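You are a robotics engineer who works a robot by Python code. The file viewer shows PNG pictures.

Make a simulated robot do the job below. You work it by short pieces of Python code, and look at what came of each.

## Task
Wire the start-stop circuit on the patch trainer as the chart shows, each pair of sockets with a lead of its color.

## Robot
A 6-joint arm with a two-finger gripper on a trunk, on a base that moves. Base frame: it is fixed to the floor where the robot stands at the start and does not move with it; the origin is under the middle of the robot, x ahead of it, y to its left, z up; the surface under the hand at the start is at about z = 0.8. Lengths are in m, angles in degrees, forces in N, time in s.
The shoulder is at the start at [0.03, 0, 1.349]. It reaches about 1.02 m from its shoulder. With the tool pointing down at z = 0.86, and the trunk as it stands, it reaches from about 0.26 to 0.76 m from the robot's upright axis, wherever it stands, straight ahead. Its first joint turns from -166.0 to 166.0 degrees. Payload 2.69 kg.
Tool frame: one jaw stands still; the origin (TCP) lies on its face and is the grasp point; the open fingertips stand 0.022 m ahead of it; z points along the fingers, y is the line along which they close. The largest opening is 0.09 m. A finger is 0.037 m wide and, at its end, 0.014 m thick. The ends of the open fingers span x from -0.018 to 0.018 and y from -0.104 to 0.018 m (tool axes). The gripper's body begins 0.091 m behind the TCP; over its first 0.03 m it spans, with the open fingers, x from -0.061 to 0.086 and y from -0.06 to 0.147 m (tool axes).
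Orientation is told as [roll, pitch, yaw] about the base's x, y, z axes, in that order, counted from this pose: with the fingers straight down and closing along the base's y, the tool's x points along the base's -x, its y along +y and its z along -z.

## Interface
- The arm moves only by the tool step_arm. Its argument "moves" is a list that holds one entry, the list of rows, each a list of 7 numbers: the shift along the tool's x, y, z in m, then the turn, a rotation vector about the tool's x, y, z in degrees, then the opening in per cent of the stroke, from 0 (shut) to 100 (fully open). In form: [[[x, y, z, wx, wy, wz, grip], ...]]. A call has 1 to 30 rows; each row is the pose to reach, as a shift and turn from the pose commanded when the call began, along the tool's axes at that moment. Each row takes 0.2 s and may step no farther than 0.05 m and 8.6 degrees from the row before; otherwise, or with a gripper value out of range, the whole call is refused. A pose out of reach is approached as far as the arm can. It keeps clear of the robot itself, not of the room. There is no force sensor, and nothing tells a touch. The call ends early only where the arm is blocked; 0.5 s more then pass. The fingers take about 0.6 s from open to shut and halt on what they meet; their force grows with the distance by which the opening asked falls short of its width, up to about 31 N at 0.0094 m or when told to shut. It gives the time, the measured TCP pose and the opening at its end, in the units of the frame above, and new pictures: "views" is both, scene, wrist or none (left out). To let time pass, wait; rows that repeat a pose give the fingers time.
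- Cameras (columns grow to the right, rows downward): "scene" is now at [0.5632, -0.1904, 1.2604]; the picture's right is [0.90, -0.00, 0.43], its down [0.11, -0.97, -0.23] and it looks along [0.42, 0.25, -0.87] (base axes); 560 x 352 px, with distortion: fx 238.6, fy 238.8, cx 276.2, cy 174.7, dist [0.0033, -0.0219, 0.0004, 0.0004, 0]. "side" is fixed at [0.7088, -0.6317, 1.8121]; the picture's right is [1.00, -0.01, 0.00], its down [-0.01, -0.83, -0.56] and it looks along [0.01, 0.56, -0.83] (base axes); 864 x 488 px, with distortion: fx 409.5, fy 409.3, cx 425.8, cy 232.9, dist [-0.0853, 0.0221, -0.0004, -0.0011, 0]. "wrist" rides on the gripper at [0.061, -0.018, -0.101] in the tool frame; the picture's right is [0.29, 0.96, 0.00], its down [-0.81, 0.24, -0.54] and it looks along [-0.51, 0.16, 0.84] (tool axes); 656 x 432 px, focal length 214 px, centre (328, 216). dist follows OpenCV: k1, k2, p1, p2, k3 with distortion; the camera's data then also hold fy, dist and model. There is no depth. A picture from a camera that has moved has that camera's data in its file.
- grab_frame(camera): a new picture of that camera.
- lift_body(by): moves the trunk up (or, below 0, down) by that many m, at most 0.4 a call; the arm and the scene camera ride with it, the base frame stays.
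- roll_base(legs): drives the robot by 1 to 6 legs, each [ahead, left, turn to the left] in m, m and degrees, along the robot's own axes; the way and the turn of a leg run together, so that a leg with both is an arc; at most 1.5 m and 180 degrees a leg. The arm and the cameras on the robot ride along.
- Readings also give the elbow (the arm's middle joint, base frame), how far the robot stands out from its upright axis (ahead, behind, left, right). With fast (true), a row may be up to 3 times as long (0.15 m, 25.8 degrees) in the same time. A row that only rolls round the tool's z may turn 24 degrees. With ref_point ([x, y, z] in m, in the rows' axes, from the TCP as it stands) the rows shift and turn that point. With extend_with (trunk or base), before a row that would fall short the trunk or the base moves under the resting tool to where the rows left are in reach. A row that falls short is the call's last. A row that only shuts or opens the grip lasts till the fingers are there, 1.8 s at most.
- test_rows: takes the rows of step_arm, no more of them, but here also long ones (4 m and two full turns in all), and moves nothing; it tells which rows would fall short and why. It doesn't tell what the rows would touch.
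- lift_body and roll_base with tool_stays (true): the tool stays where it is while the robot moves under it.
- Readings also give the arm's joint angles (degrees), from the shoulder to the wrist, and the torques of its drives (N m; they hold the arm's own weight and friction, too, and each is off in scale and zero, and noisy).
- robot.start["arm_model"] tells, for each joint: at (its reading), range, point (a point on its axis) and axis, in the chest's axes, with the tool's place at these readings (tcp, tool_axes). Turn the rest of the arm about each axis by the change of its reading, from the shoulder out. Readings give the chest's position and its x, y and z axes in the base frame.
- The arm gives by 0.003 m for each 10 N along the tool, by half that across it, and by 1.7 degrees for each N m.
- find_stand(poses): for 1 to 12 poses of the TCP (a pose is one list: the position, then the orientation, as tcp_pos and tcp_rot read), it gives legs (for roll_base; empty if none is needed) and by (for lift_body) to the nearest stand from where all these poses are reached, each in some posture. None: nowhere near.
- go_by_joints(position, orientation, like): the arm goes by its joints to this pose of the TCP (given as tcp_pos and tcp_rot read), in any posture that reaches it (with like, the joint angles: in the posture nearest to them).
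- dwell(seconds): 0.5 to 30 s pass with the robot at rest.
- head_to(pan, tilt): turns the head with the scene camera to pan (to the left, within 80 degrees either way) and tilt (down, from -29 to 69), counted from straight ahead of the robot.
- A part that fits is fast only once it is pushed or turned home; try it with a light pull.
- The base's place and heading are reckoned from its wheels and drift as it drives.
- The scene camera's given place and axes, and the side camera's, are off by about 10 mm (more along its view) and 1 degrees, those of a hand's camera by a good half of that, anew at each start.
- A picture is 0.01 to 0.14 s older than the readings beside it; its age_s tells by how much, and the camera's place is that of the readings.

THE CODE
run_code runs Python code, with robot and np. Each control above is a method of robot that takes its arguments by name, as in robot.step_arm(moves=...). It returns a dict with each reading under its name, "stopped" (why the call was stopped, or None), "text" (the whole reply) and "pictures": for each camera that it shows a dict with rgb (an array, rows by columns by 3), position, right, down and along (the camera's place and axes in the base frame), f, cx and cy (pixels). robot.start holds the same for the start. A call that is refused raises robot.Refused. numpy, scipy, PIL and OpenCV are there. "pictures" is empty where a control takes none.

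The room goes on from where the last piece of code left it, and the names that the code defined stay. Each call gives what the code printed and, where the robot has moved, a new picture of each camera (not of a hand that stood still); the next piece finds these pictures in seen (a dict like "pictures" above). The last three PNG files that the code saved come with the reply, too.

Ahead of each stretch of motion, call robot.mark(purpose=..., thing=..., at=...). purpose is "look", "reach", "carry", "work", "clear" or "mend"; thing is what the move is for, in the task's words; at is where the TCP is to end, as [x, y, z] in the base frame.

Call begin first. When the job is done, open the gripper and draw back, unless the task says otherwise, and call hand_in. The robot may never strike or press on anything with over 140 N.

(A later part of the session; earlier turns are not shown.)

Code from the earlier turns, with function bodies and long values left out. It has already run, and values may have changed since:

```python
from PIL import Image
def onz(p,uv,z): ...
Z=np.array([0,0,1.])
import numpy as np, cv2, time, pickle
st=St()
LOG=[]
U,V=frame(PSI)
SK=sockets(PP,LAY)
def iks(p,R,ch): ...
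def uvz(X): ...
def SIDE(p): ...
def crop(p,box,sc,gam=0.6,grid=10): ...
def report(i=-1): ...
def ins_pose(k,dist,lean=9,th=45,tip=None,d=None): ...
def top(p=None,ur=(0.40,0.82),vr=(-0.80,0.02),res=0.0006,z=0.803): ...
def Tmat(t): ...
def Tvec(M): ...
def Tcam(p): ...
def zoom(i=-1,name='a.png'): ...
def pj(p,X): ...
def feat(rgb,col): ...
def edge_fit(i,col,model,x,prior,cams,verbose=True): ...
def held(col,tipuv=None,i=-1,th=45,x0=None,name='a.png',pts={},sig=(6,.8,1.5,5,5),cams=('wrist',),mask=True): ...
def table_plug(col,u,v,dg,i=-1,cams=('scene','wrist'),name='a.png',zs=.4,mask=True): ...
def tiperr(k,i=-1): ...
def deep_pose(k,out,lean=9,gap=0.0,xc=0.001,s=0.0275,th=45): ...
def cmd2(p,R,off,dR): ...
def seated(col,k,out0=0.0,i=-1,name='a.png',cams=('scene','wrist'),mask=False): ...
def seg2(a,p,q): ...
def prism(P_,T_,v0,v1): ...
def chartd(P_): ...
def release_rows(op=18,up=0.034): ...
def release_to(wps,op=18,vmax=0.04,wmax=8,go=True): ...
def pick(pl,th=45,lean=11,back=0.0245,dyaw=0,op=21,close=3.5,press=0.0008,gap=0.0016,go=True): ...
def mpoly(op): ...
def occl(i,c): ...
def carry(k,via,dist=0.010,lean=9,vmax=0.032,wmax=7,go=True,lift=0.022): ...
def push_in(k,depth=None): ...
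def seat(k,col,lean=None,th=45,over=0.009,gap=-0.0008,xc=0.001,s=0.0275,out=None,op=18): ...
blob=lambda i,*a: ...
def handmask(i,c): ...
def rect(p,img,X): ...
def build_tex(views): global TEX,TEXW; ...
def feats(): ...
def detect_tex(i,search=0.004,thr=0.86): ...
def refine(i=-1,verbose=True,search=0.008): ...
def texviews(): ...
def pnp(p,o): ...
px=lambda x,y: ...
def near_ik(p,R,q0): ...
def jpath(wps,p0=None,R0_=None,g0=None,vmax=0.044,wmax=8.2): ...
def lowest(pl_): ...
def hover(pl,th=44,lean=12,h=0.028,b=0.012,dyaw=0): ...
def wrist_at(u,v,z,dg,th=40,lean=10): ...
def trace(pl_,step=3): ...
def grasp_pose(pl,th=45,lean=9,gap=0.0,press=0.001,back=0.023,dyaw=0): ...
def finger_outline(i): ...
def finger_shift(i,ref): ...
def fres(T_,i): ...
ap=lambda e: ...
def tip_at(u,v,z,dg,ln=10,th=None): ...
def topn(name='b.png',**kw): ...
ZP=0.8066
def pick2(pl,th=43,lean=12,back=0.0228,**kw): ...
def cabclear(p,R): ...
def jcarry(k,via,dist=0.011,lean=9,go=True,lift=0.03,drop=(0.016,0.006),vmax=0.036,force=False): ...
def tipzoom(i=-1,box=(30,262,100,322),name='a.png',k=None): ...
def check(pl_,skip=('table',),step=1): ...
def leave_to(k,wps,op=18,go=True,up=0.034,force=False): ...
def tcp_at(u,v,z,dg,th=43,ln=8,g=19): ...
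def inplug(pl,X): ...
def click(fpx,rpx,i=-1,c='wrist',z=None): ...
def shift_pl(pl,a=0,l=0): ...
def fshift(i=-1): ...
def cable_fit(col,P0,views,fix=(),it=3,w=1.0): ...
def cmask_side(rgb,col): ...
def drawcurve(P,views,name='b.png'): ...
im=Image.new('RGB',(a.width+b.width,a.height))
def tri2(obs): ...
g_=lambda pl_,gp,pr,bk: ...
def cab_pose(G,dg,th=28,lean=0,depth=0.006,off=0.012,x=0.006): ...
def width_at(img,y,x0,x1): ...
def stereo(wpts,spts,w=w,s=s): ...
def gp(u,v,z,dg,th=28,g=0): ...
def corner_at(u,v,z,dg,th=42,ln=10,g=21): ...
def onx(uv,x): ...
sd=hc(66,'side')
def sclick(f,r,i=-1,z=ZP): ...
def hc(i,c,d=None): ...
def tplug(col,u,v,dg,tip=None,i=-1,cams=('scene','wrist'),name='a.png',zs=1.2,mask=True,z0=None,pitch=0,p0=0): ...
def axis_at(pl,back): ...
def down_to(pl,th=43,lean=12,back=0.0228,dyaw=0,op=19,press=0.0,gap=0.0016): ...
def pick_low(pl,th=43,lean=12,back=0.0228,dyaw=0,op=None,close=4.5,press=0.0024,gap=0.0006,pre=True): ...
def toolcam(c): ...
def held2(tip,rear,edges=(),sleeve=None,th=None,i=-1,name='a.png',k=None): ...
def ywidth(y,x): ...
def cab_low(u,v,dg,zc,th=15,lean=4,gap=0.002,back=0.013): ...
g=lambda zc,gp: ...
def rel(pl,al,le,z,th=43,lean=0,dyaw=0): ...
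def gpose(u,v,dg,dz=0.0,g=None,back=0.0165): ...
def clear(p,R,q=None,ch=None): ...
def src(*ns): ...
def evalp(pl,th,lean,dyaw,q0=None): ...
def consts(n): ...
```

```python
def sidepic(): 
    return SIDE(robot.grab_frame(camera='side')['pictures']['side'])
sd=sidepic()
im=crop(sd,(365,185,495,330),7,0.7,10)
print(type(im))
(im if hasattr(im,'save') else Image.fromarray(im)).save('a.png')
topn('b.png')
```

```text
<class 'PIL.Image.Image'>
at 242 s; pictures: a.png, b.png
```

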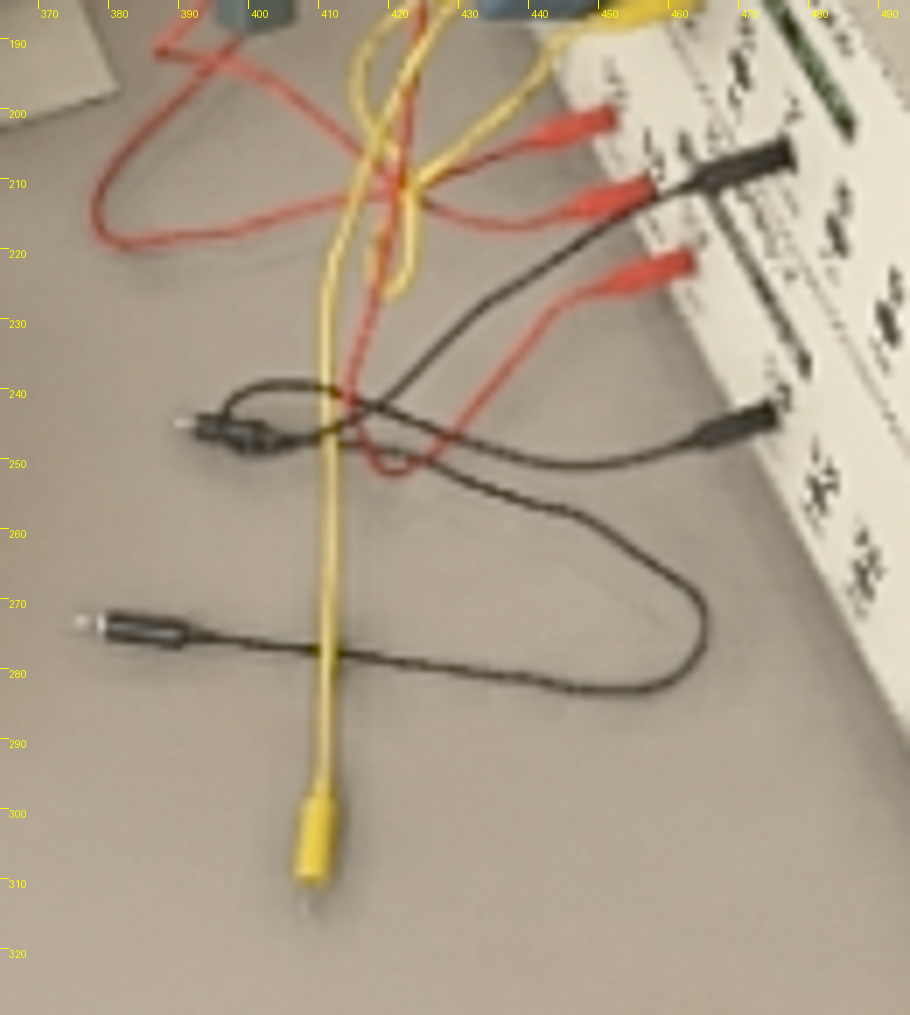

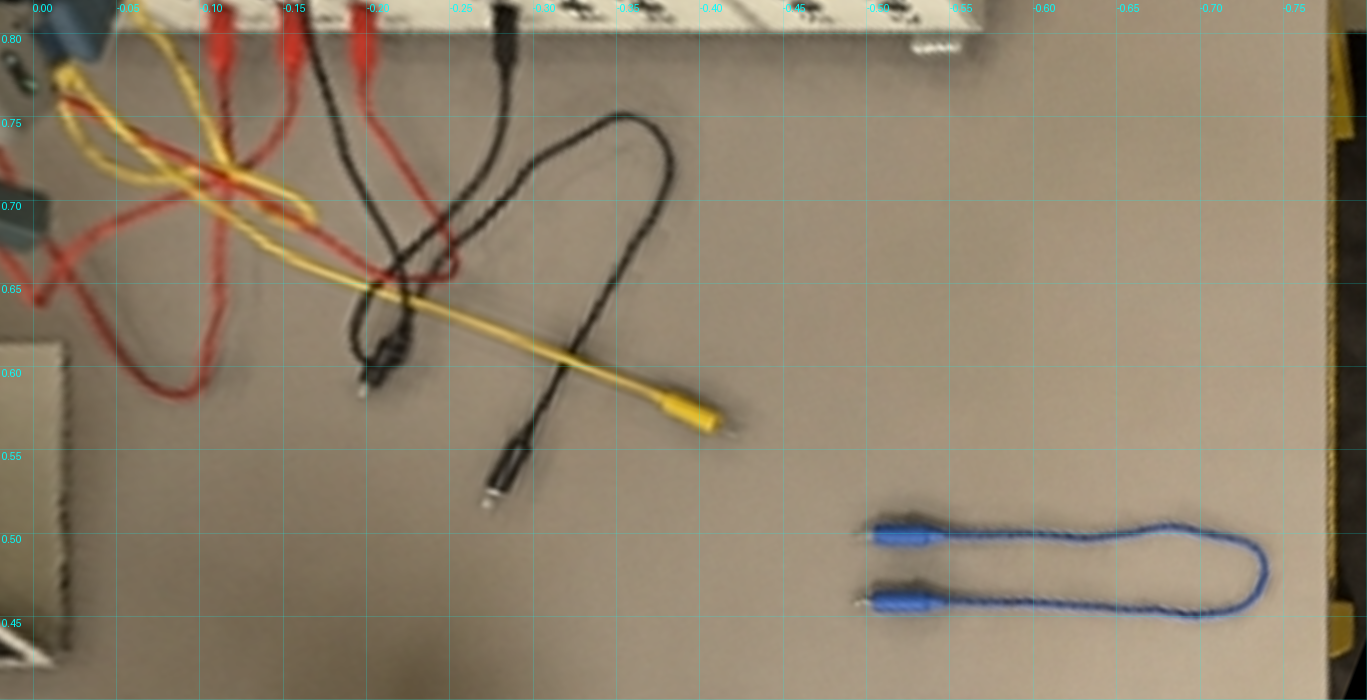

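```python
def sclick2(f,r,z=ZP):
    F=uvz(onz(sd,f,z));R=uvz(onz(sd,r,z));e=F-R;o=(float(F[0]),float(F[1]),float(np.degrees(np.arctan2(e[1],e[0]))));print(np.round(o,3),np.linalg.norm(e).round(3));return o
yb=sclick2((408.8,311),(410.3,297))
ph,Rh=hover(yb,th=42,lean=12,h=0.028,b=0.008,dyaw=2)
print(uvz(ph).round(3),evalp(yb,42,12,2))
wps=[tcp_at(0.695,-0.24,1.06,-15,45,5),tcp_at(0.61,-0.36,0.99,-65,43,10),(ph+0.045*Z,Rh,20),(ph,Rh,20)]
pl_=leave_to(4,wps,op=17.5,go=False);trace(pl_,2)
```

```text
[   0.564   -0.413 -115.549] 0.041
[ 0.58  -0.385  0.855] [([-27.0, 81.0, 98.0, 108.0, -43.0, 17.0], 37, (0.019, 'table', 'mfin'))]
rows 16 clear (0.034, 'plug7', 'head') joint margin 16.2 max step 12.9 min|q5| 41.0 end q [-28.  77. 101. 110. -44.  15.]
lowest finger z 0.874
0 [ 0.762 -0.173  1.012] [-34.  56. 116.  13. -37.   0.] (0.0, 'plug5', 'mfin')
2 [ 0.76  -0.17   1.033] [-34.  53. 118.  14. -36.  -0.] (0.021, 'plug5', 'mfin')
4 [ 0.703 -0.222  1.057] [-32.  47. 129.  19. -41.   4.] (0.072, 'plug5', 'ffin')
6 [ 0.69  -0.266  1.054] [-31.  48. 131.  29. -44.  10.] (0.081, 'plug5', 'ffin')
8 [ 0.668 -0.305  1.03 ] [-30.  51. 130.  40. -46.  17.] (0.08, 'plug7', 'ffin')
10 [ 0.631 -0.343  1.002] [-30.  55. 130.  52. -47.  21.] (0.104, 'plug7', 'ffin')
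12 [ 0.589 -0.378  0.979] [-29.  59. 128.  67. -47.  21.] (0.107, 'plug7', 'head')
14 [ 0.57  -0.396  0.963] [-28.  62. 122.  85. -46.  19.] (0.101, 'plug7', 'head')
16 [ 0.567 -0.394  0.937] [-28.  66. 114. 103. -45.  15.] (0.071, 'plug7', 'head')
18 [ 0.581 -0.384  0.872] [-28.  75. 103. 111. -44.  14.] (0.034, 'plug7', 'head')
19 [ 0.58  -0.385  0.855] [-28.  77. 101. 110. -44.  15.] (0.036, 'plug7', 'head')
at 242 s; pictures: none, as the robot has not moved
```

```python
robot.mark(purpose='reach',thing='yellow lead for 2-4, second plug',at=[float(a) for a in ph])
pl_=leave_to(4,wps,op=17.5,go=True)
```

```text
rows 16 clear (0.034, 'plug7', 'head') joint margin 16.2 max step 12.9 min|q5| 41.0 end q [-28.  77. 101. 110. -44.  15.]
lowest finger z 0.874
t 247.2 tcp uvz [ 0.5826 -0.3861  0.8559] err mm [ 2.6 -1.5  1.1] deg [-0.03 -0.01 -0.16] op 0.0176 q [-28.2  76.8 101.  110.8 -44.1  14.9] tq [ -1.16 -28.17  -2.12   0.34  -1.94   0.42] log 90
log 90 {'w': ([12, 21, 22], 4), 's': ([], 0)} d mm [-0.6  0.1 -0.4] sd [0.4  0.34 0.32] chi 0.3
hand-cmd mm [1.3 0.1 0.8] deg [-0.1   0.   -0.15] corner z 0.8284
at 247 s; pictures: scene, wrist, side
```

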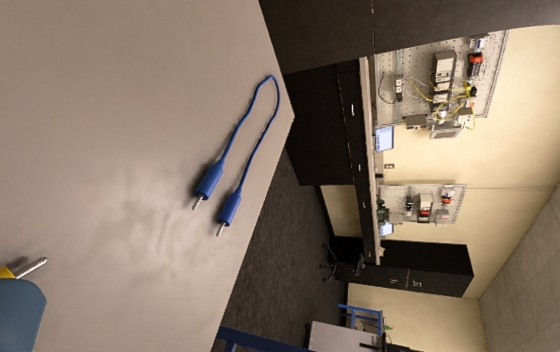

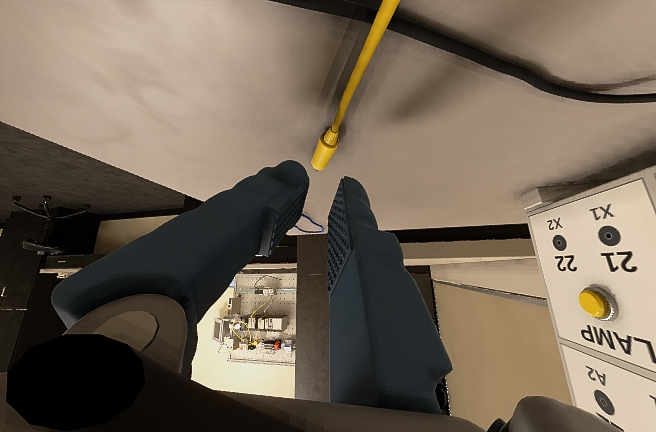

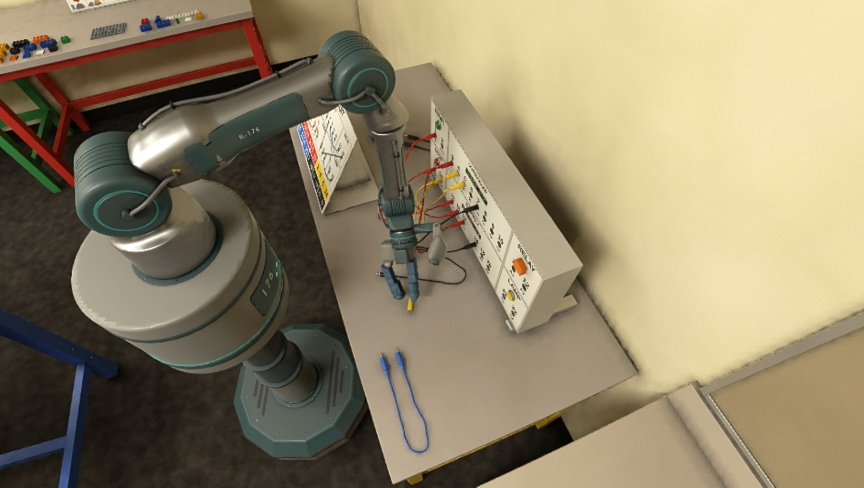

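```python
c0=click((317,166),(332,137));print(c0)
s_=fshift()
pl=tplug('y',*c0,cams=('wrist',),zs=0.05)
print(uvz(hc(len(LOG)-1,'wrist')['position']))
sd=sidepic();crop(sd,(365,185,495,330),7,0.7,10).save('b.png')
```

```text
click len 0.04
(np.float64(0.5638432227953459), np.float64(-0.41770219886299687), -118.27393495707959)
scene shift (array([5.4927, 4.2898]), np.float64(0.2567983125893788))
  edges {'wrist': 72} median px 0.12 sd [0.1 0.2 0.3 0.1 0. ]
plug u,v,dir,z,pitch [   0.567    -0.4119 -116.413     0.8066   -0.0012] moved [ 3.2  5.8  1.9 -0.  -0. ]
[ 0.6032 -0.2659  0.8872]
at 247 s; pictures: a.png, b.png
```

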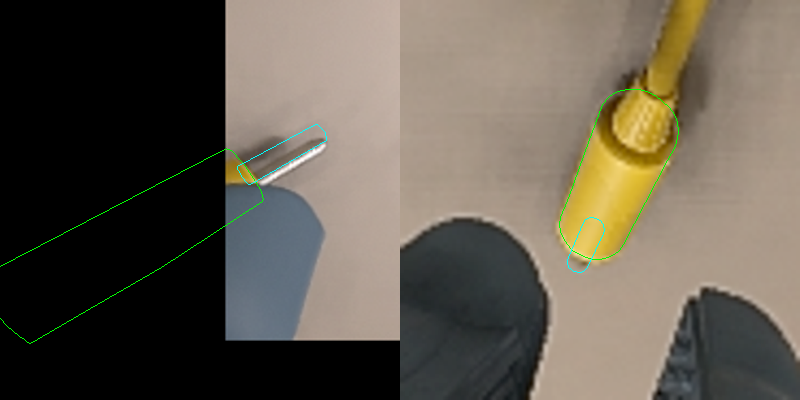

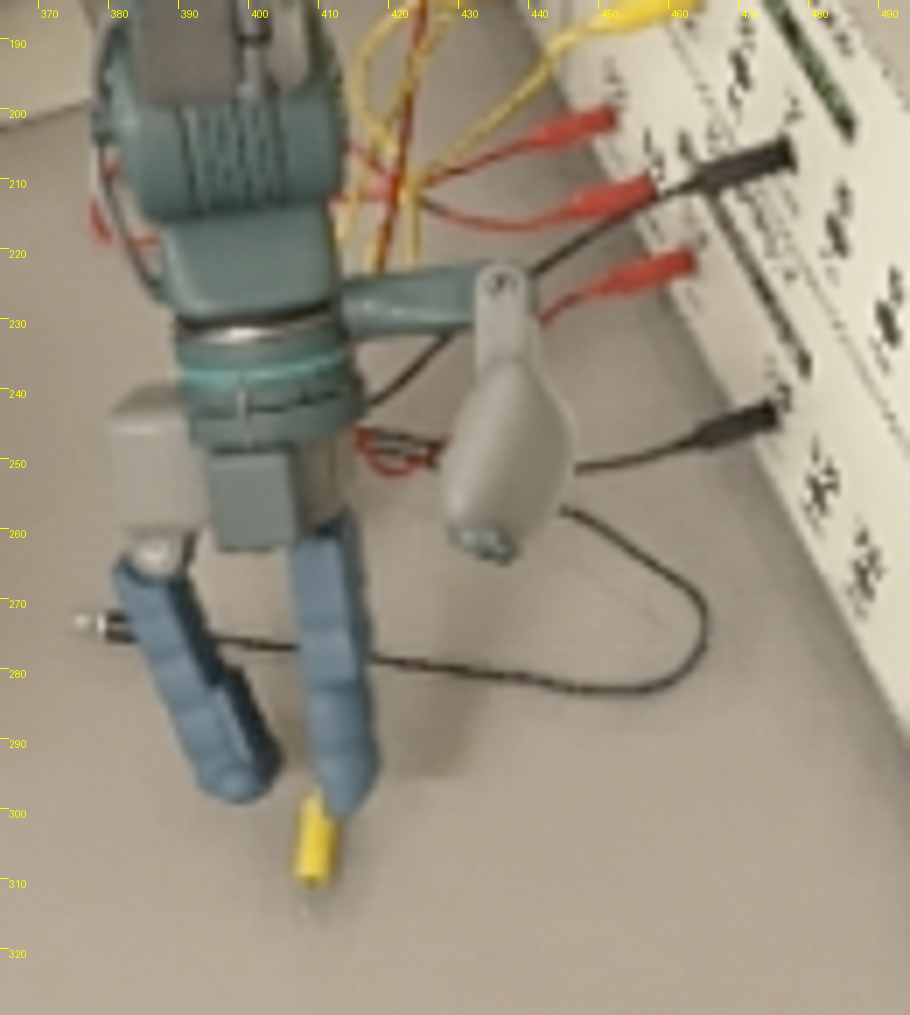

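```python
pg,Rg=grasp_pose(pl,th=42,lean=12,dyaw=1,back=0.023,gap=0.0008,press=0.0028)
robot.mark(purpose='reach',thing='yellow lead for 2-4, second plug',at=[float(a) for a in pg])
pick2(pl,th=42,lean=12,back=0.023,dyaw=1,op=20,gap=0.0008,press=0.0028)
```

```text
rows 6 clear (0.017, 'table', 'mfin') joint margin 36.6 max step 1.7 min|q5| 44.0 end q [-27.  81.  97. 111. -44.  15.]
t 249.0 tcp uvz [ 0.5767 -0.3895  0.8261] err mm [-0.2  0.8  1.8] deg [-0.1  -0.13 -0.09] op 0.0086 q [-27.4  81.   97.2 111.3 -44.   15.5] tq [  0.4  -28.33  -3.59  -0.04  -0.77   0.24] log 91
log 91 {'w': ([22], 4), 's': ([], 0)} d mm [-0.6 -0.3 -0.2] sd [0.71 0.49 0.36] chi 0.24
hand-cmd mm [-0.5  0.5  1.8] deg [-0.12  0.01 -0.18] corner z 0.7988
at 249 s; pictures: scene, wrist, side, a.png
```

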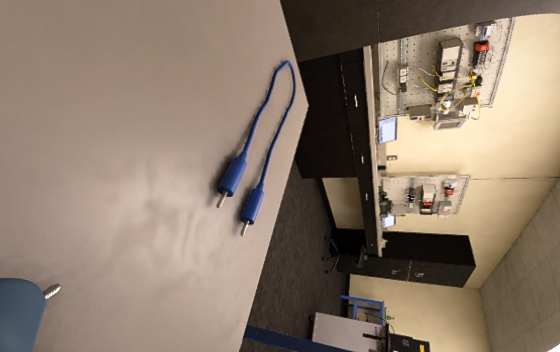

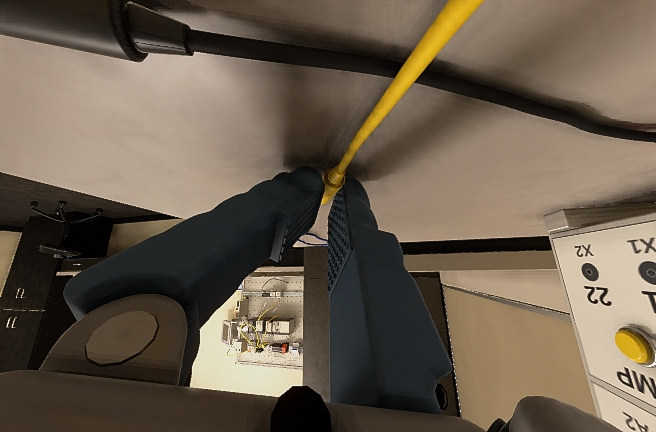

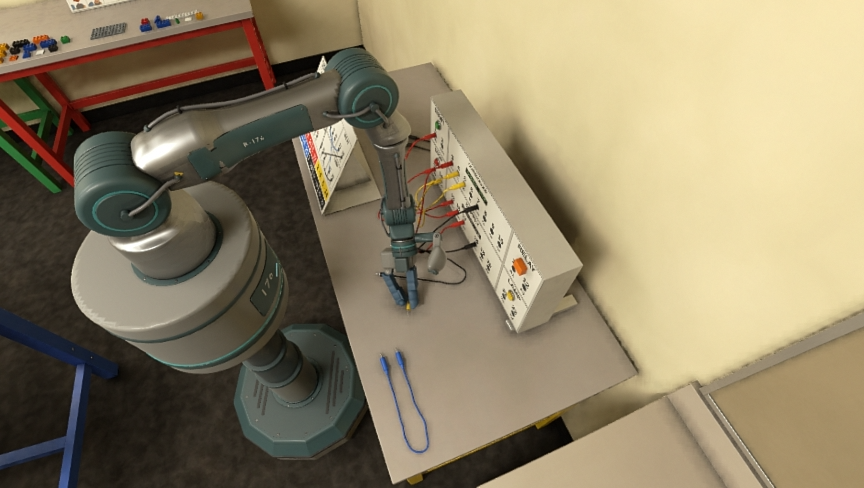

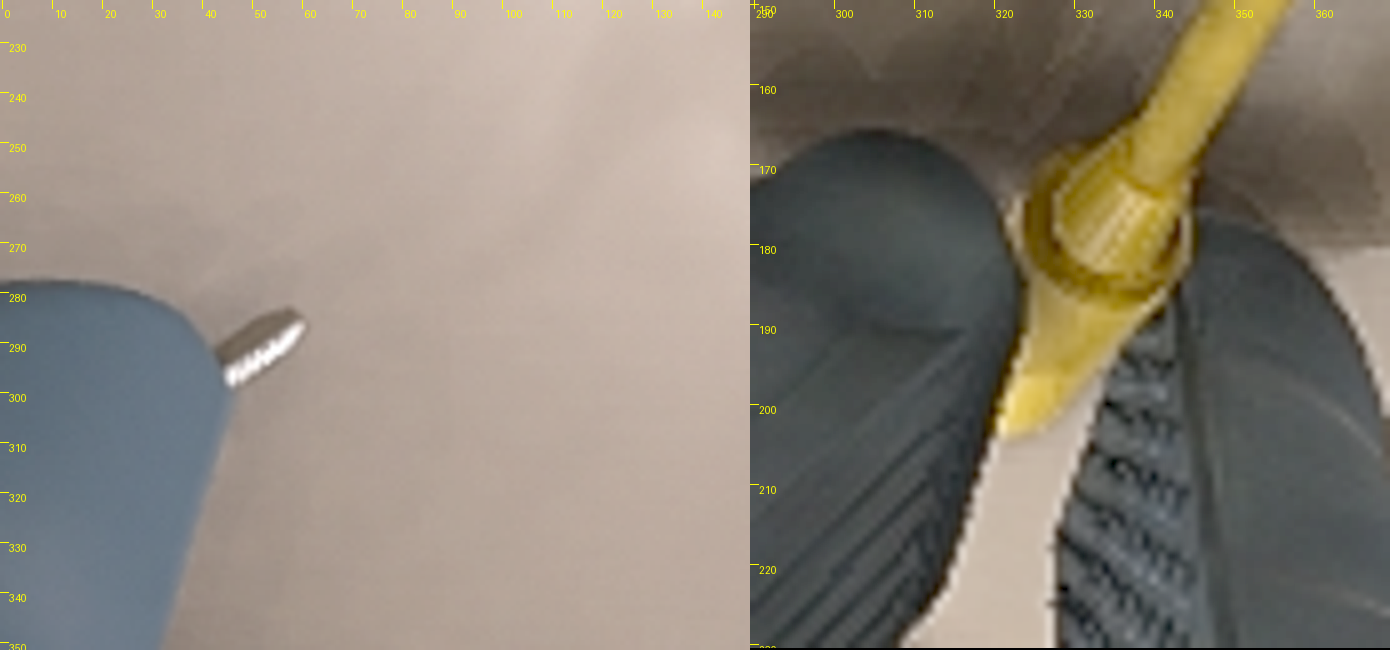

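```python
s_=fshift()
held('y',np.array((59.5,284.3))-s_,th=42)
for ln in (0,4,9,14):
    for dist in (0.011,-0.008):
        p,R=ins_pose(2,dist,ln,st.th);q=near_ik(p,R,st.q);q=q[0] if isinstance(q,tuple) else q
        print(ln,dist,np.round(q),clear(p,R,q,st.ch))
    p,R=deep_pose(2,0,lean=ln);q=near_ik(p,R,st.q);q=q[0] if isinstance(q,tuple) else q;print('  deep',clear(p,R,q,st.ch))
via=[tip_at(0.585,-0.40,0.95,-90,11),tip_at(0.635,-0.30,1.02,-45,9),tip_at(0.70,-0.16,1.04,-10,8),tip_at(0.735,-0.08,1.025,-2,8)]
pl_=jcarry(2,via,lean=8,lift=0.03,go=False);trace(pl_,2)
```

```text
scene shift (array([5.7939, 4.1861]), np.float64(0.19697930287783297))
  edges {'wrist': 31} median px 0.27 sd [0.1 0.1 0.2 0.4 0.3]
held x [-3.3  0.2  4.2 -2.  -2. ] tip [-0.0136 -0.0062  0.0372] world tip [ 0.5595 -0.4205  0.8067] dir [-0.4542 -0.89   -0.0405]
0 0.011 [-47.  55. 112.  33. -32. -10.] (0.027, 'plug1', 'ffin')
0 -0.008 [-46.  56. 109.  34. -30. -12.] (0.018, 'start', 'ffin')
  deep (0.013, 'plug1', 'ffin')
4 0.011 [-46.  55. 113.  25. -33.  -2.] (0.026, 'plug3', 'mfin')
4 -0.008 [-45.  55. 110.  26. -31.  -3.] (0.018, 'start', 'ffin')
  deep (0.015, 'plug1', 'ffin')
9 0.011 [-44.  55. 114.  16. -34.   9.] (0.022, 'plug3', 'mfin')
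9 -0.008 [-43.  55. 111.  16. -32.   8.] (0.017, 'plug3', 'mfin')
  deep (0.014, 'plug3', 'mfin')
14 0.011 [-42.  55. 115.   7. -36.  18.] (0.019, 'plug3', 'mfin')
14 -0.008 [-41.  56. 112.   7. -34.  18.] (0.013, 'plug3', 'mfin')
  deep (0.011, 'plug3', 'mfin')
rows 20 clear (0.031, 'plug3', 'mfin') joint margin 10.8 max step 7.3 min|q5| 34.0 end q [-44.  55. 114.  18. -34.   7.]
0 [ 0.578 -0.39   0.842] [-27.  79.  99. 111. -44.  15.] (0.035, 'table', 'mfin')
2 [ 0.579 -0.385  0.912] [-28.  69. 110. 104. -43.  16.] (0.053, 'plug7', 'head')
4 [ 0.587 -0.367  0.965] [-31.  61. 120.  90. -43.  18.] (0.093, 'plug7', 'head')
6 [ 0.593 -0.344  1.   ] [-34.  55. 128.  76. -44.  18.] (0.118, 'plug7', 'head')
8 [ 0.599 -0.313  1.024] [-36.  51. 133.  62. -45.  18.] (0.105, 'chest', 'wrist')
10 [ 0.615 -0.268  1.04 ] [-38.  48. 136.  48. -45.  18.] (0.096, 'chest', 'wrist')
12 [ 0.642 -0.214  1.05 ] [-40.  46. 135.  35. -44.  16.] (0.106, 'chest', 'wrist')
14 [ 0.663 -0.158  1.058] [-41.  45. 133.  25. -41.  11.] (0.097, 'chart', 'head')
16 [ 0.686 -0.092  1.049] [-46.  48. 125.  24. -36.   7.] (0.065, 'chart', 'body')
18 [ 0.735 -0.063  1.029] [-45.  53. 116.  18. -35.   7.] (0.034, 'plug3', 'mfin')
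19 [ 0.748 -0.064  1.024] [-44.  55. 114.  18. -34.   7.] (0.023, 'plug3', 'mfin')
at 249 s; pictures: a.png
```

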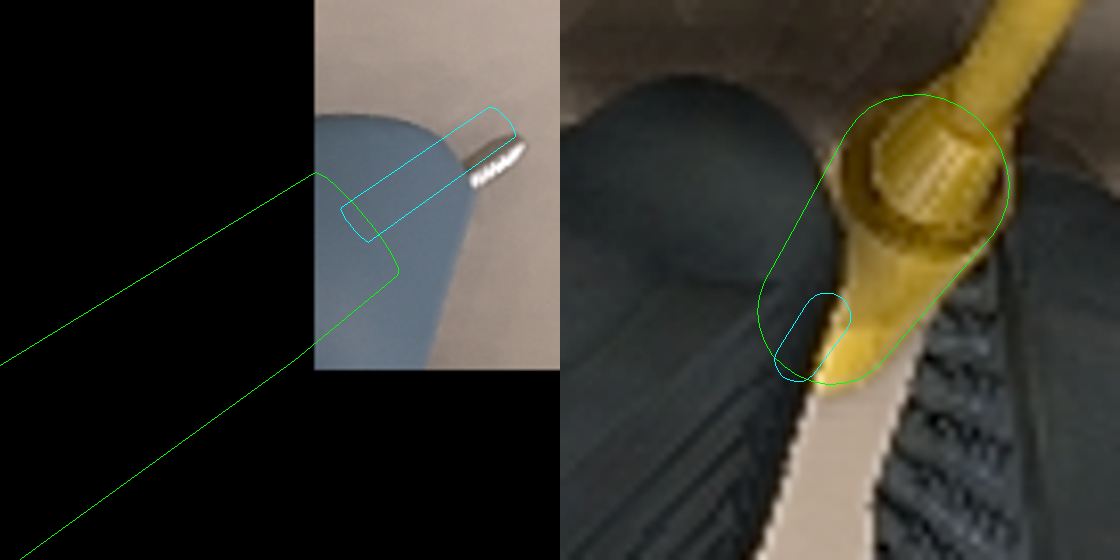

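```python
robot.mark(purpose='carry',thing='yellow plug to socket 2',at=[float(a) for a in ins_pose(2,0.011,7,st.th)[0]])
pl_=jcarry(2,via,lean=7,lift=0.03,go=True)
```

```text
rows 20 clear (0.032, 'plug3', 'mfin') joint margin 10.8 max step 7.3 min|q5| 34.0 end q [-45.  55. 114.  20. -34.   5.]
t 253.6 tcp uvz [ 0.7464 -0.062   1.0235] err mm [-1.8  1.2 -0.1] deg [-0.18  0.21 -0.16] op 0.0086 q [-45.3  54.2 113.9  20.7 -33.3   3.9] tq [ -0.05 -29.47  -6.15   0.01  -2.27   0.27] log 92
log 92 {'w': ([], 12), 's': ([2], 4)} d mm [0.3 0.2 0.4] sd [0.08 0.09 0.12] chi 0.7
hand-cmd mm [-1.4  1.5  0.3] deg [-0.11  0.19  0.06] corner z 0.9961
at 254 s; pictures: scene, wrist, side, a.png
```

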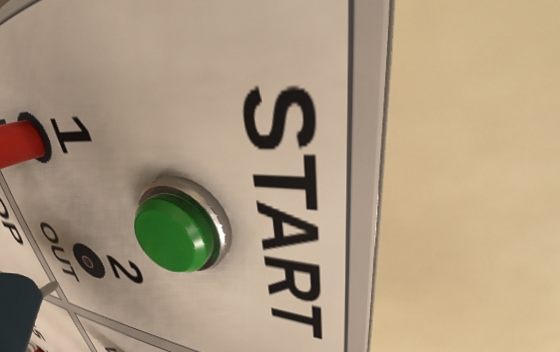

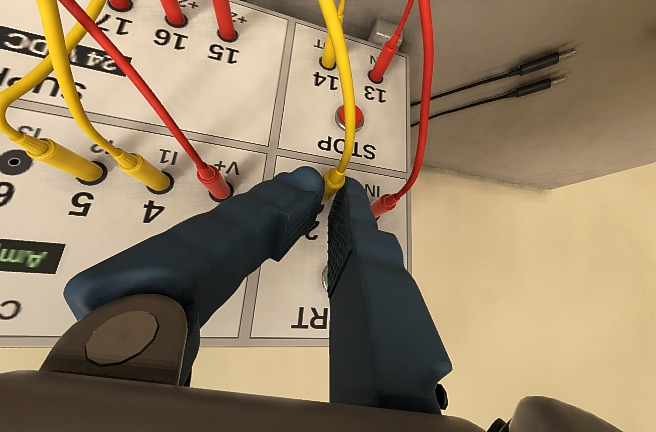

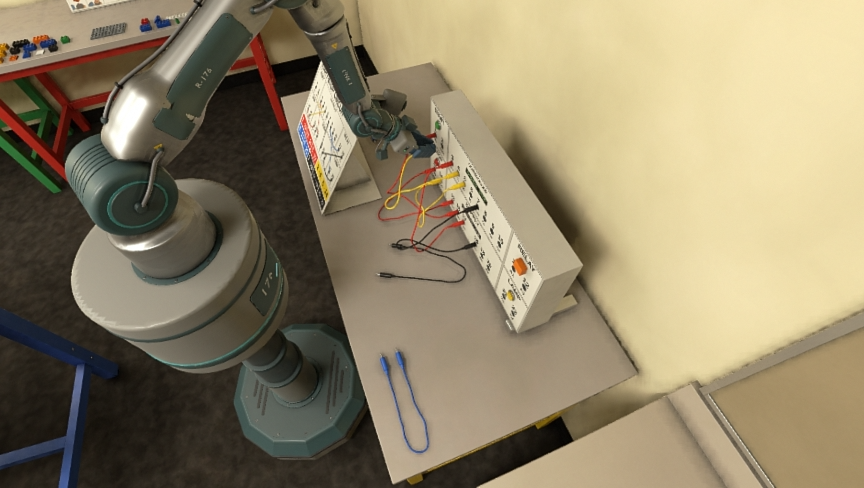

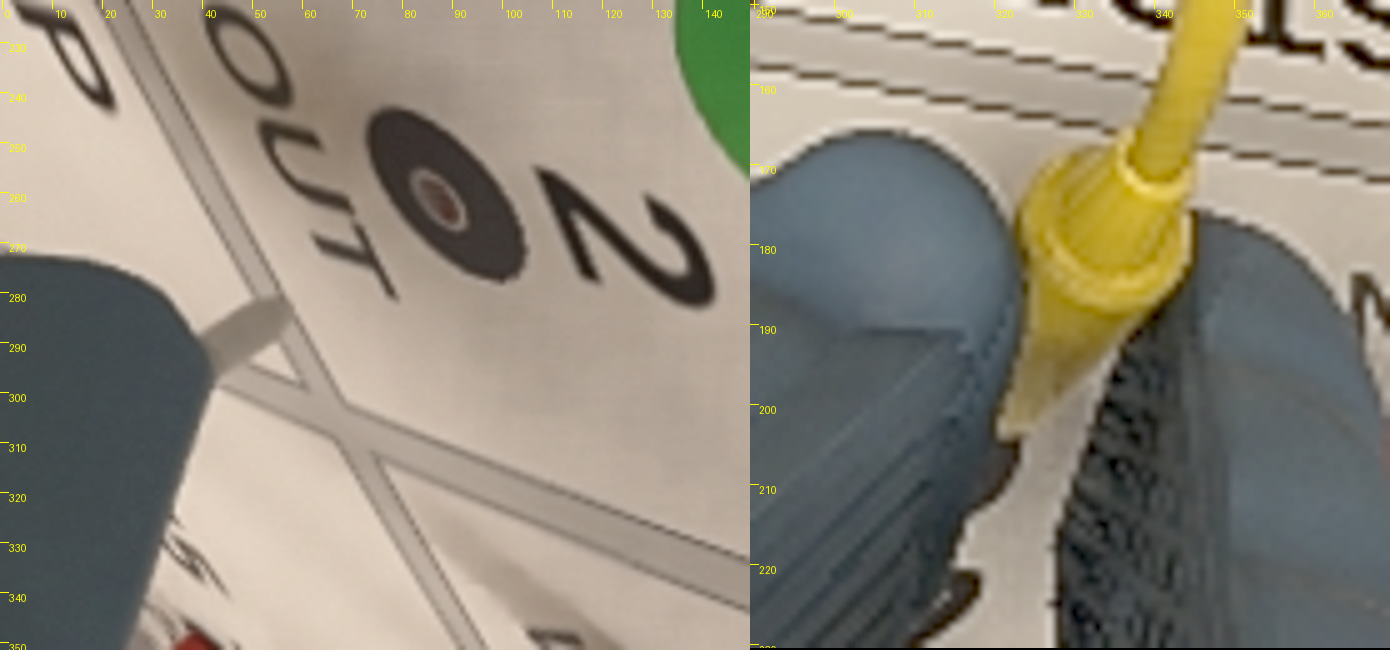

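```python
print(fshift())
held('y',(57.5,281.8),th=42,x0=st.hx,pts={2:SK[2]})
```

```text
scene shift (array([-0.0642,  0.1341]), np.float64(0.09430257003936314))
[-0.0642  0.1341]
  edges {'wrist': 31} median px 0.16 sd [0.1 0.1 0.2 0.5 0.3]
held x [-2.6  0.2  3.9 -0.8 -4.1] tip [-0.0143 -0.0075  0.0374] world tip [ 0.7832 -0.0658  1.0063] dir [ 0.9993 -0.0366  0.0119]
tip - 2 [-11.8   0.2   0.4]
at 254 s; pictures: a.png
```

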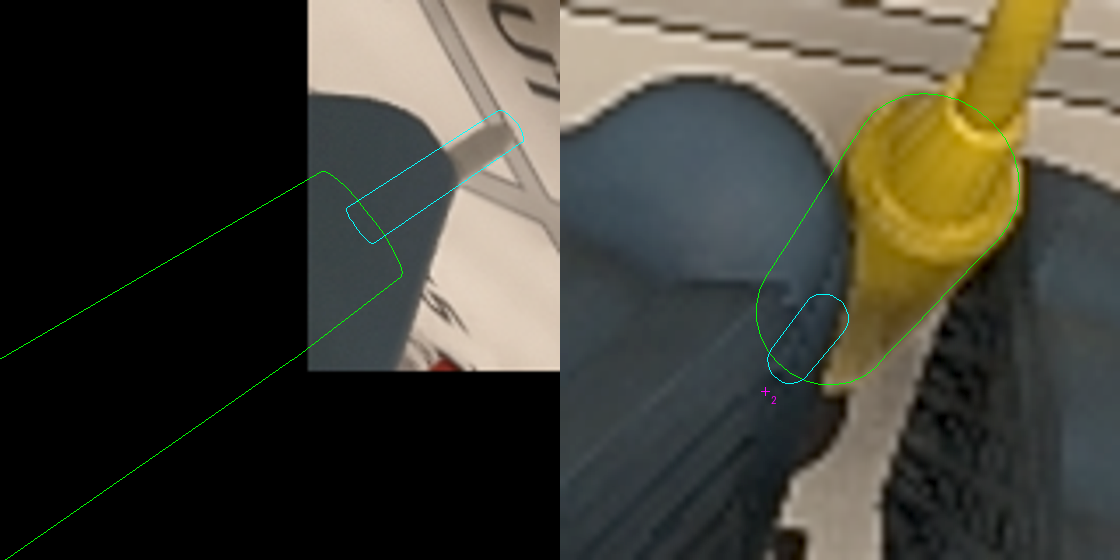

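```python
robot.mark(purpose='work',thing='yellow plug into socket 2',at=[float(a) for a in st.p+0.018*U])
push_in(2,0.007)
```

```text
tip - socket mm [-11.8   0.2   0.4] dir [ 0.999 -0.037  0.012]
t 254.9 tcp uvz [ 0.7679 -0.0648  1.0236] err mm [-0.7  0.  -0.1] deg [-0.05  0.32  0.08] op 0.0086 q [-43.2  54.8 110.6  16.4 -29.7   4.4] tq [  2.17 -32.63  -7.92   0.37  -3.24   0.39] log 93
log 93 {'w': ([], 11), 's': ([], 0)} d mm [-1.1  0.4  0.3] sd [0.17 0.13 0.13] chi 0.47
hand-cmd mm [-1.7  0.9  0.8] deg [-0.07  0.31  0.03] corner z 0.9966
tip - socket mm [ 8.1 -0.6  0.4] dir [ 1.    -0.001 -0.002]
room mm 8.2
at 255 s; pictures: scene, wrist, side, a.png
```

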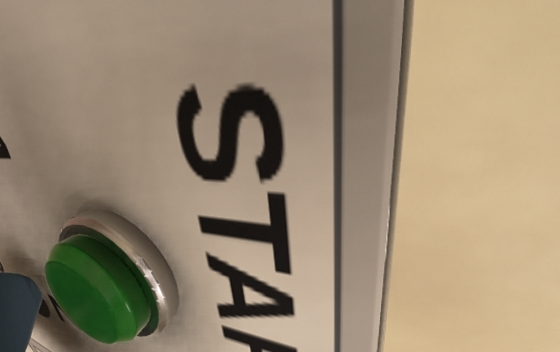

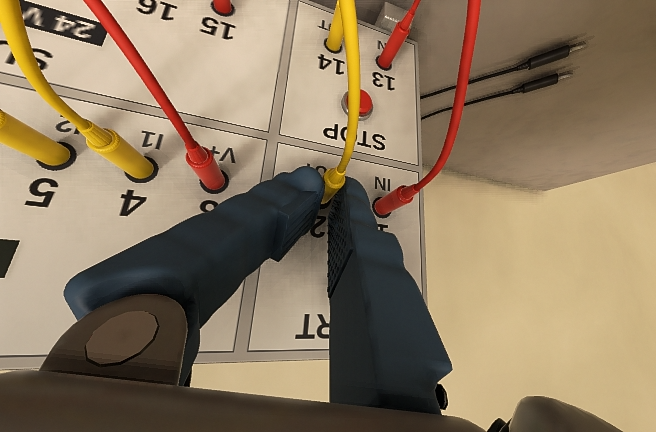

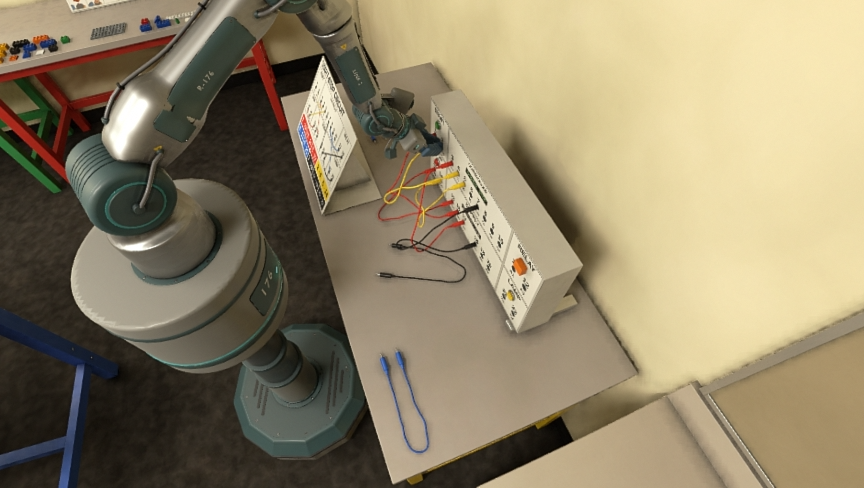

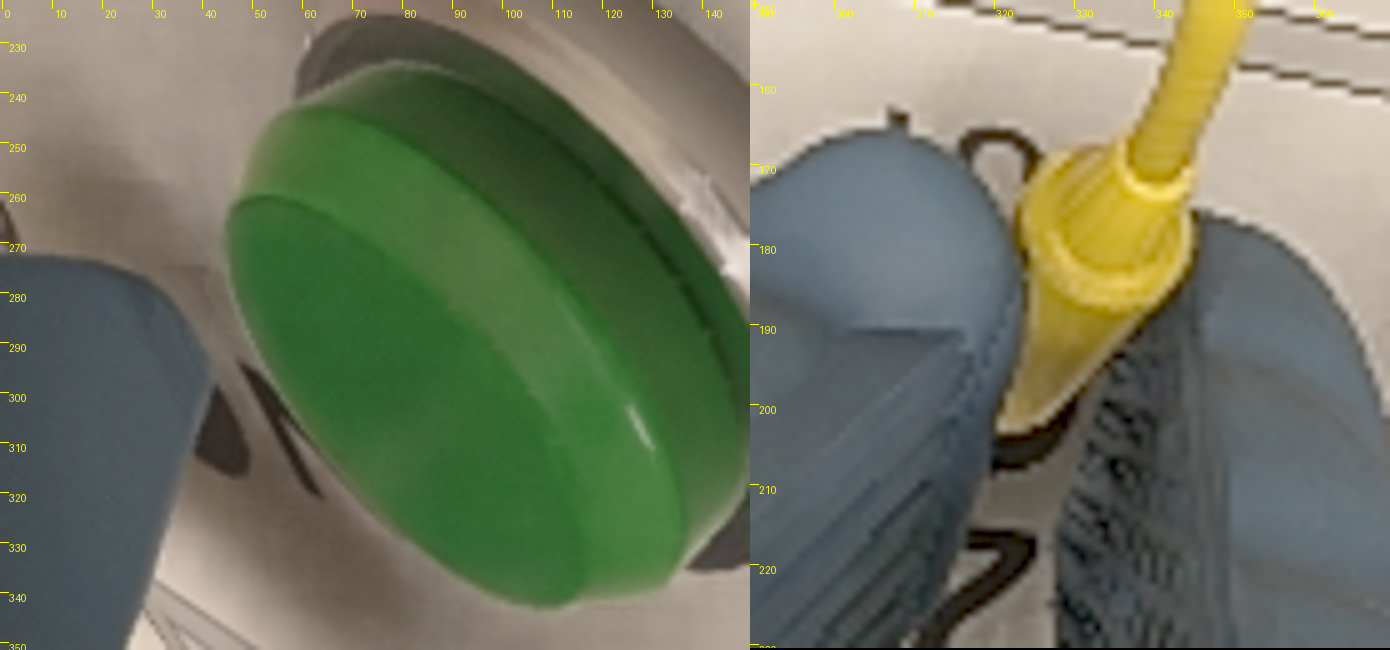

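```python
robot.mark(purpose='work',thing='press the yellow plug home in socket 2',at=[float(a) for a in deep_pose(2,0,lean=7)[0]])
seat(2,'y',lean=7,th=45,op=18.5)
```

```text
tip - socket mm [ 8.1 -0.6  0.4] dir [ 1.    -0.001 -0.002]
rows 13 clear (0.02, 'plug3', 'mfin') joint margin 35.9 max step 3.9 min|q5| 30.0 end q [-45.  57. 110.  22. -34.   4.]
t 258.7 tcp uvz [ 0.7657 -0.0617  1.0127] err mm [3.3 2.  0.3] deg [0.06 0.14 0.45] op 0.0108 q [-45.   56.7 110.5  22.8 -33.5   3.3] tq [  2.11 -27.01  -2.14   1.01  -1.61   0.53] log 94
log 94 {'w': ([], 9), 's': ([], 0)} d mm [-0.6 -0.2  0. ] sd [0.17 0.14 0.14] chi 0.31
hand-cmd mm [2.6 1.6 0.5] deg [0.03 0.27 0.37] corner z 0.9851
  edges {'scene': 19, 'wrist': 27} median px 0.32 sd [0.1 0.5 0.5 0.1 0.1]
socket 2 gap mm 0.3 pitch,yaw [ 2.4 -1.3] off [-0.2 -0.2]
at 259 s; pictures: scene, wrist, side, a.png
```

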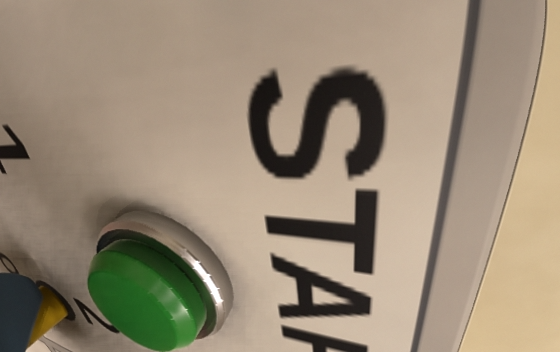

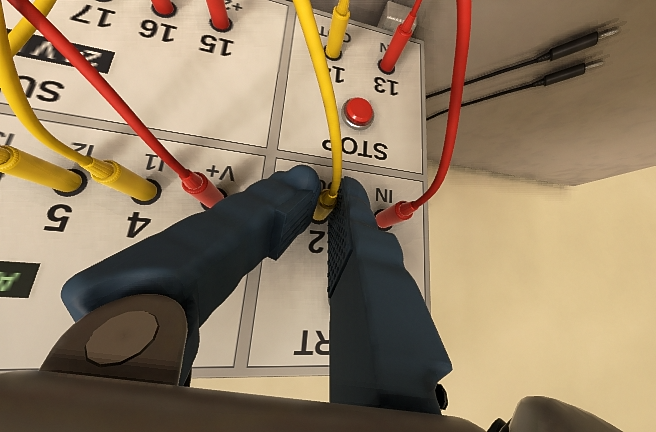

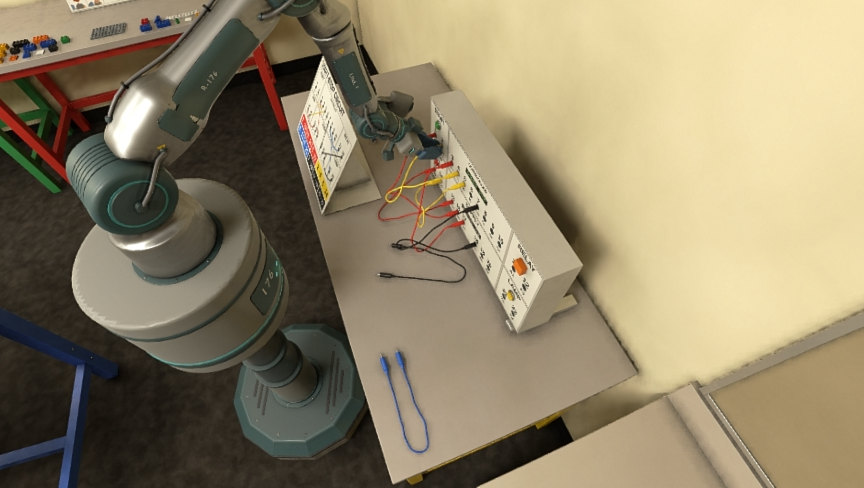

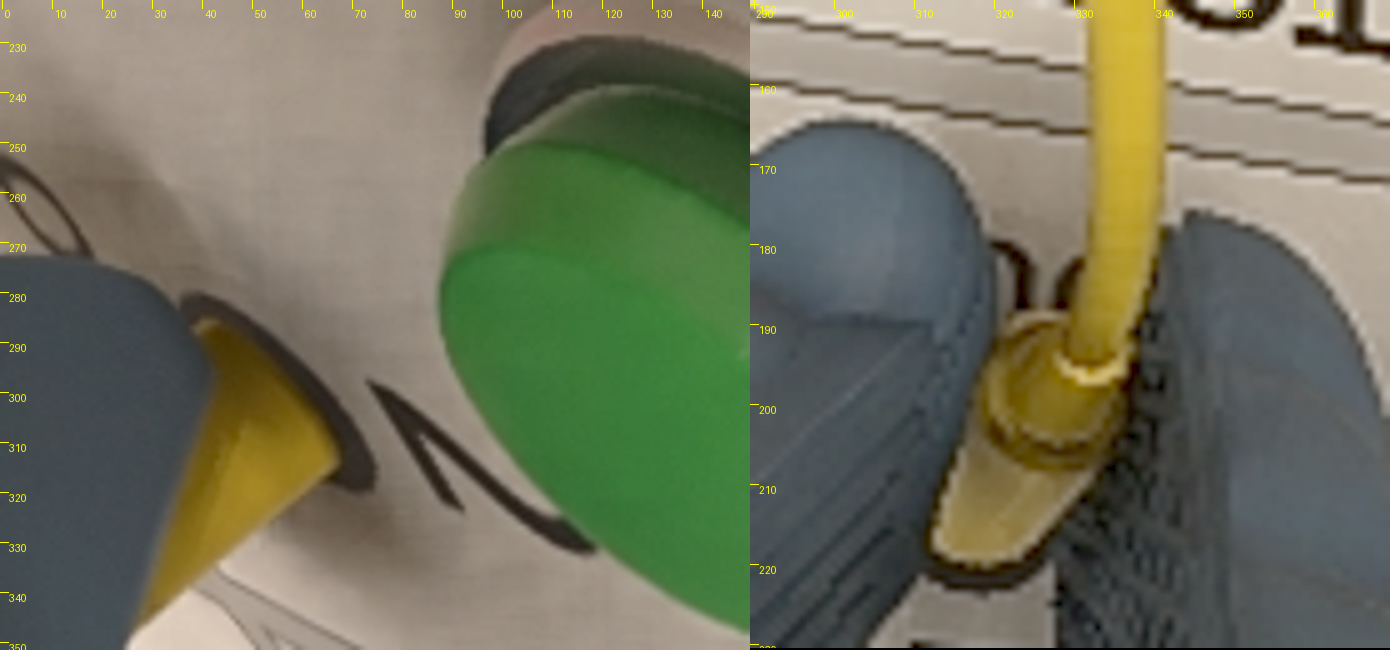

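```python
ims=[robot.grab_frame(camera='side')['pictures']['side'] for _ in range(6)]
sd=SIDE(ims[0]);sd=dict(sd);sd['rgb']=np.mean([p['rgb'] for p in ims],0).astype(np.uint8)
crop(sd,(365,195,495,300),9,0.7,10).save('a.png')
topn('b.png')
```

```text
at 259 s; pictures: a.png, b.png
```

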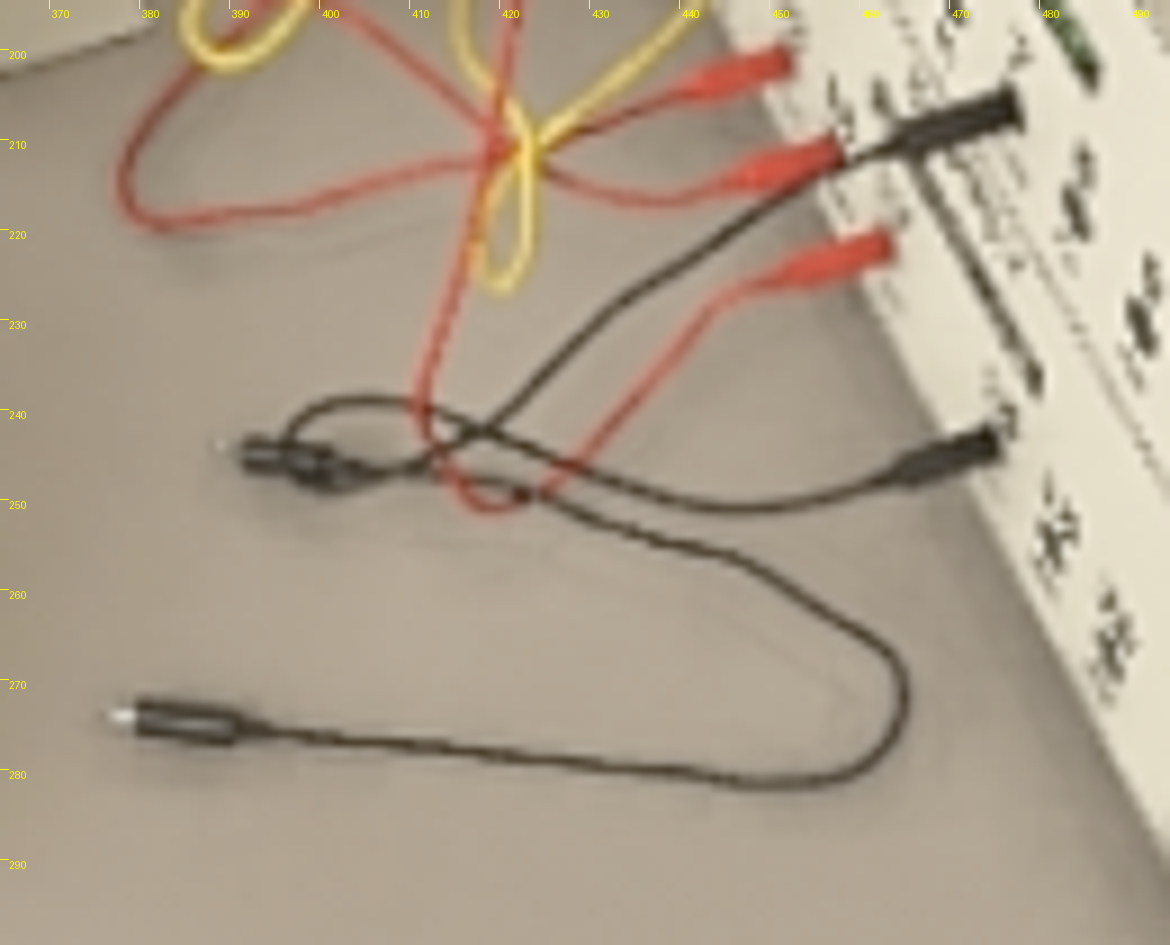

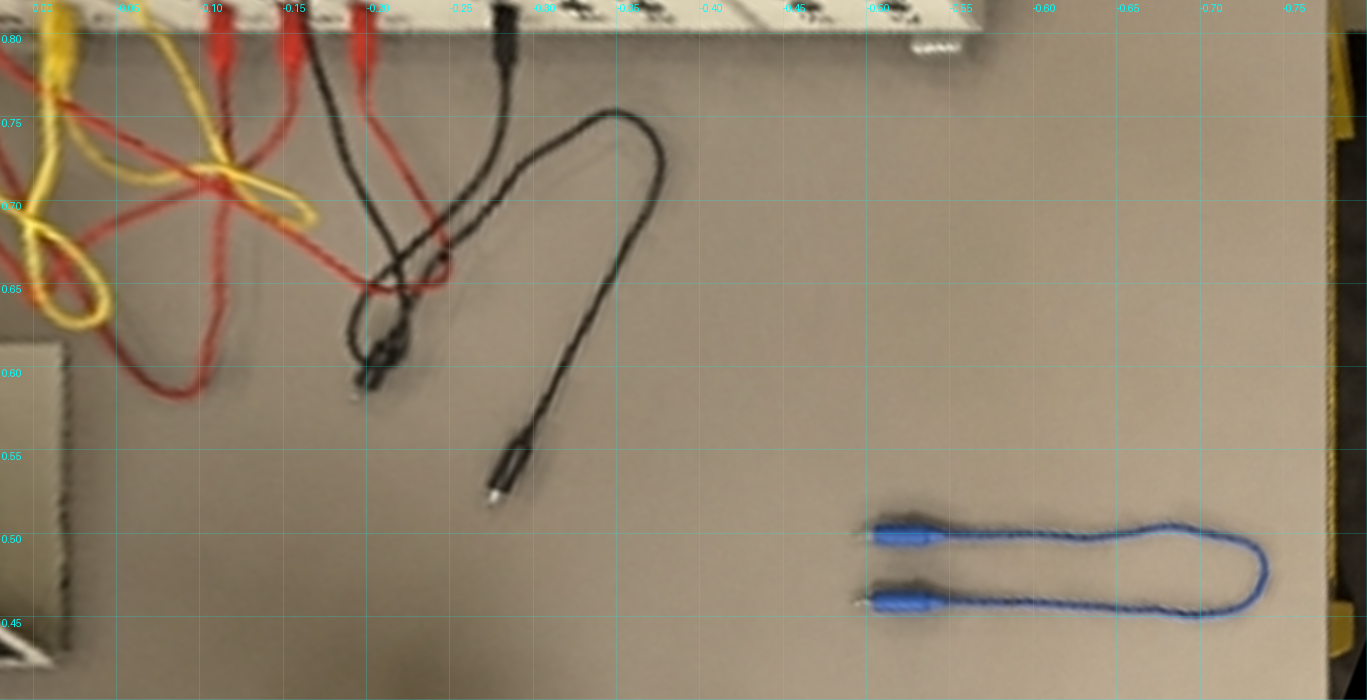

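```python
ka=sclick2((379.8,273.7),(391.5,275.2))
print([ (j['range']) for j in robot.start['arm_model']['joints']] if 'joints' in robot.start['arm_model'] else robot.start['arm_model'].keys())
for th,lean in((42,12),(38,12),(42,9),(36,10)):
    for dy in (-5,-10,-15,-20,-25):
        print(th,lean,dy,evalp(ka,th,lean,dy))
p,R=grasp_pose(ka,th=42,lean=12)
for q in iks(p,R,st.ch): print(np.round(q))
```

```text
[  0.527  -0.279 150.572] 0.033
dict_keys(['at', 'range', 'point', 'axis', 'slides', 'tcp', 'tool_axes'])
42 12 -5 []
42 12 -10 []
42 12 -15 [([-10.0, 84.0, 81.0, -162.0, -57.0, 24.0], 2, (0.019, 'table', 'mfin'))]
42 12 -20 [([-9.0, 84.0, 83.0, -159.0, -56.0, 24.0], 5, (0.019, 'table', 'mfin'))]
42 12 -25 [([-8.0, 83.0, 84.0, -156.0, -55.0, 25.0], 8, (0.019, 'table', 'mfin'))]
38 12 -5 []
38 12 -10 []
38 12 -15 [([-11.0, 82.0, 85.0, -163.0, -52.0, 25.0], 1, (0.021, 'table', 'mfin'))]
38 12 -20 [([-10.0, 82.0, 86.0, -160.0, -51.0, 25.0], 4, (0.021, 'table', 'mfin'))]
38 12 -25 [([-9.0, 82.0, 87.0, -156.0, -50.0, 26.0], 8, (0.021, 'table', 'mfin'))]
42 9 -5 []
42 9 -10 [([-11.0, 84.0, 82.0, -163.0, -57.0, 19.0], 1, (0.022, 'table', 'mfin'))]
42 9 -15 [([-9.0, 83.0, 83.0, -160.0, -56.0, 20.0], 4, (0.022, 'table', 'mfin'))]
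42 9 -20 [([-8.0, 83.0, 84.0, -157.0, -54.0, 20.0], 7, (0.022, 'table', 'mfin'))]
42 9 -25 [([-7.0, 83.0, 86.0, -154.0, -53.0, 20.0], 10, (0.022, 'table', 'mfin'))]
36 10 -5 []
36 10 -10 []
36 10 -15 [([-11.0, 81.0, 88.0, -162.0, -48.0, 22.0], 2, (0.023, 'table', 'mfin'))]
36 10 -20 [([-10.0, 81.0, 89.0, -158.0, -47.0, 23.0], 6, (0.023, 'table', 'mfin'))]
36 10 -25 [([-9.0, 80.0, 90.0, -155.0, -46.0, 23.0], 9, (0.023, 'table', 'mfin'))]
[ -15.   85.   79.    9.   60. -159.]
at 259 s; pictures: none, as the robot has not moved
```

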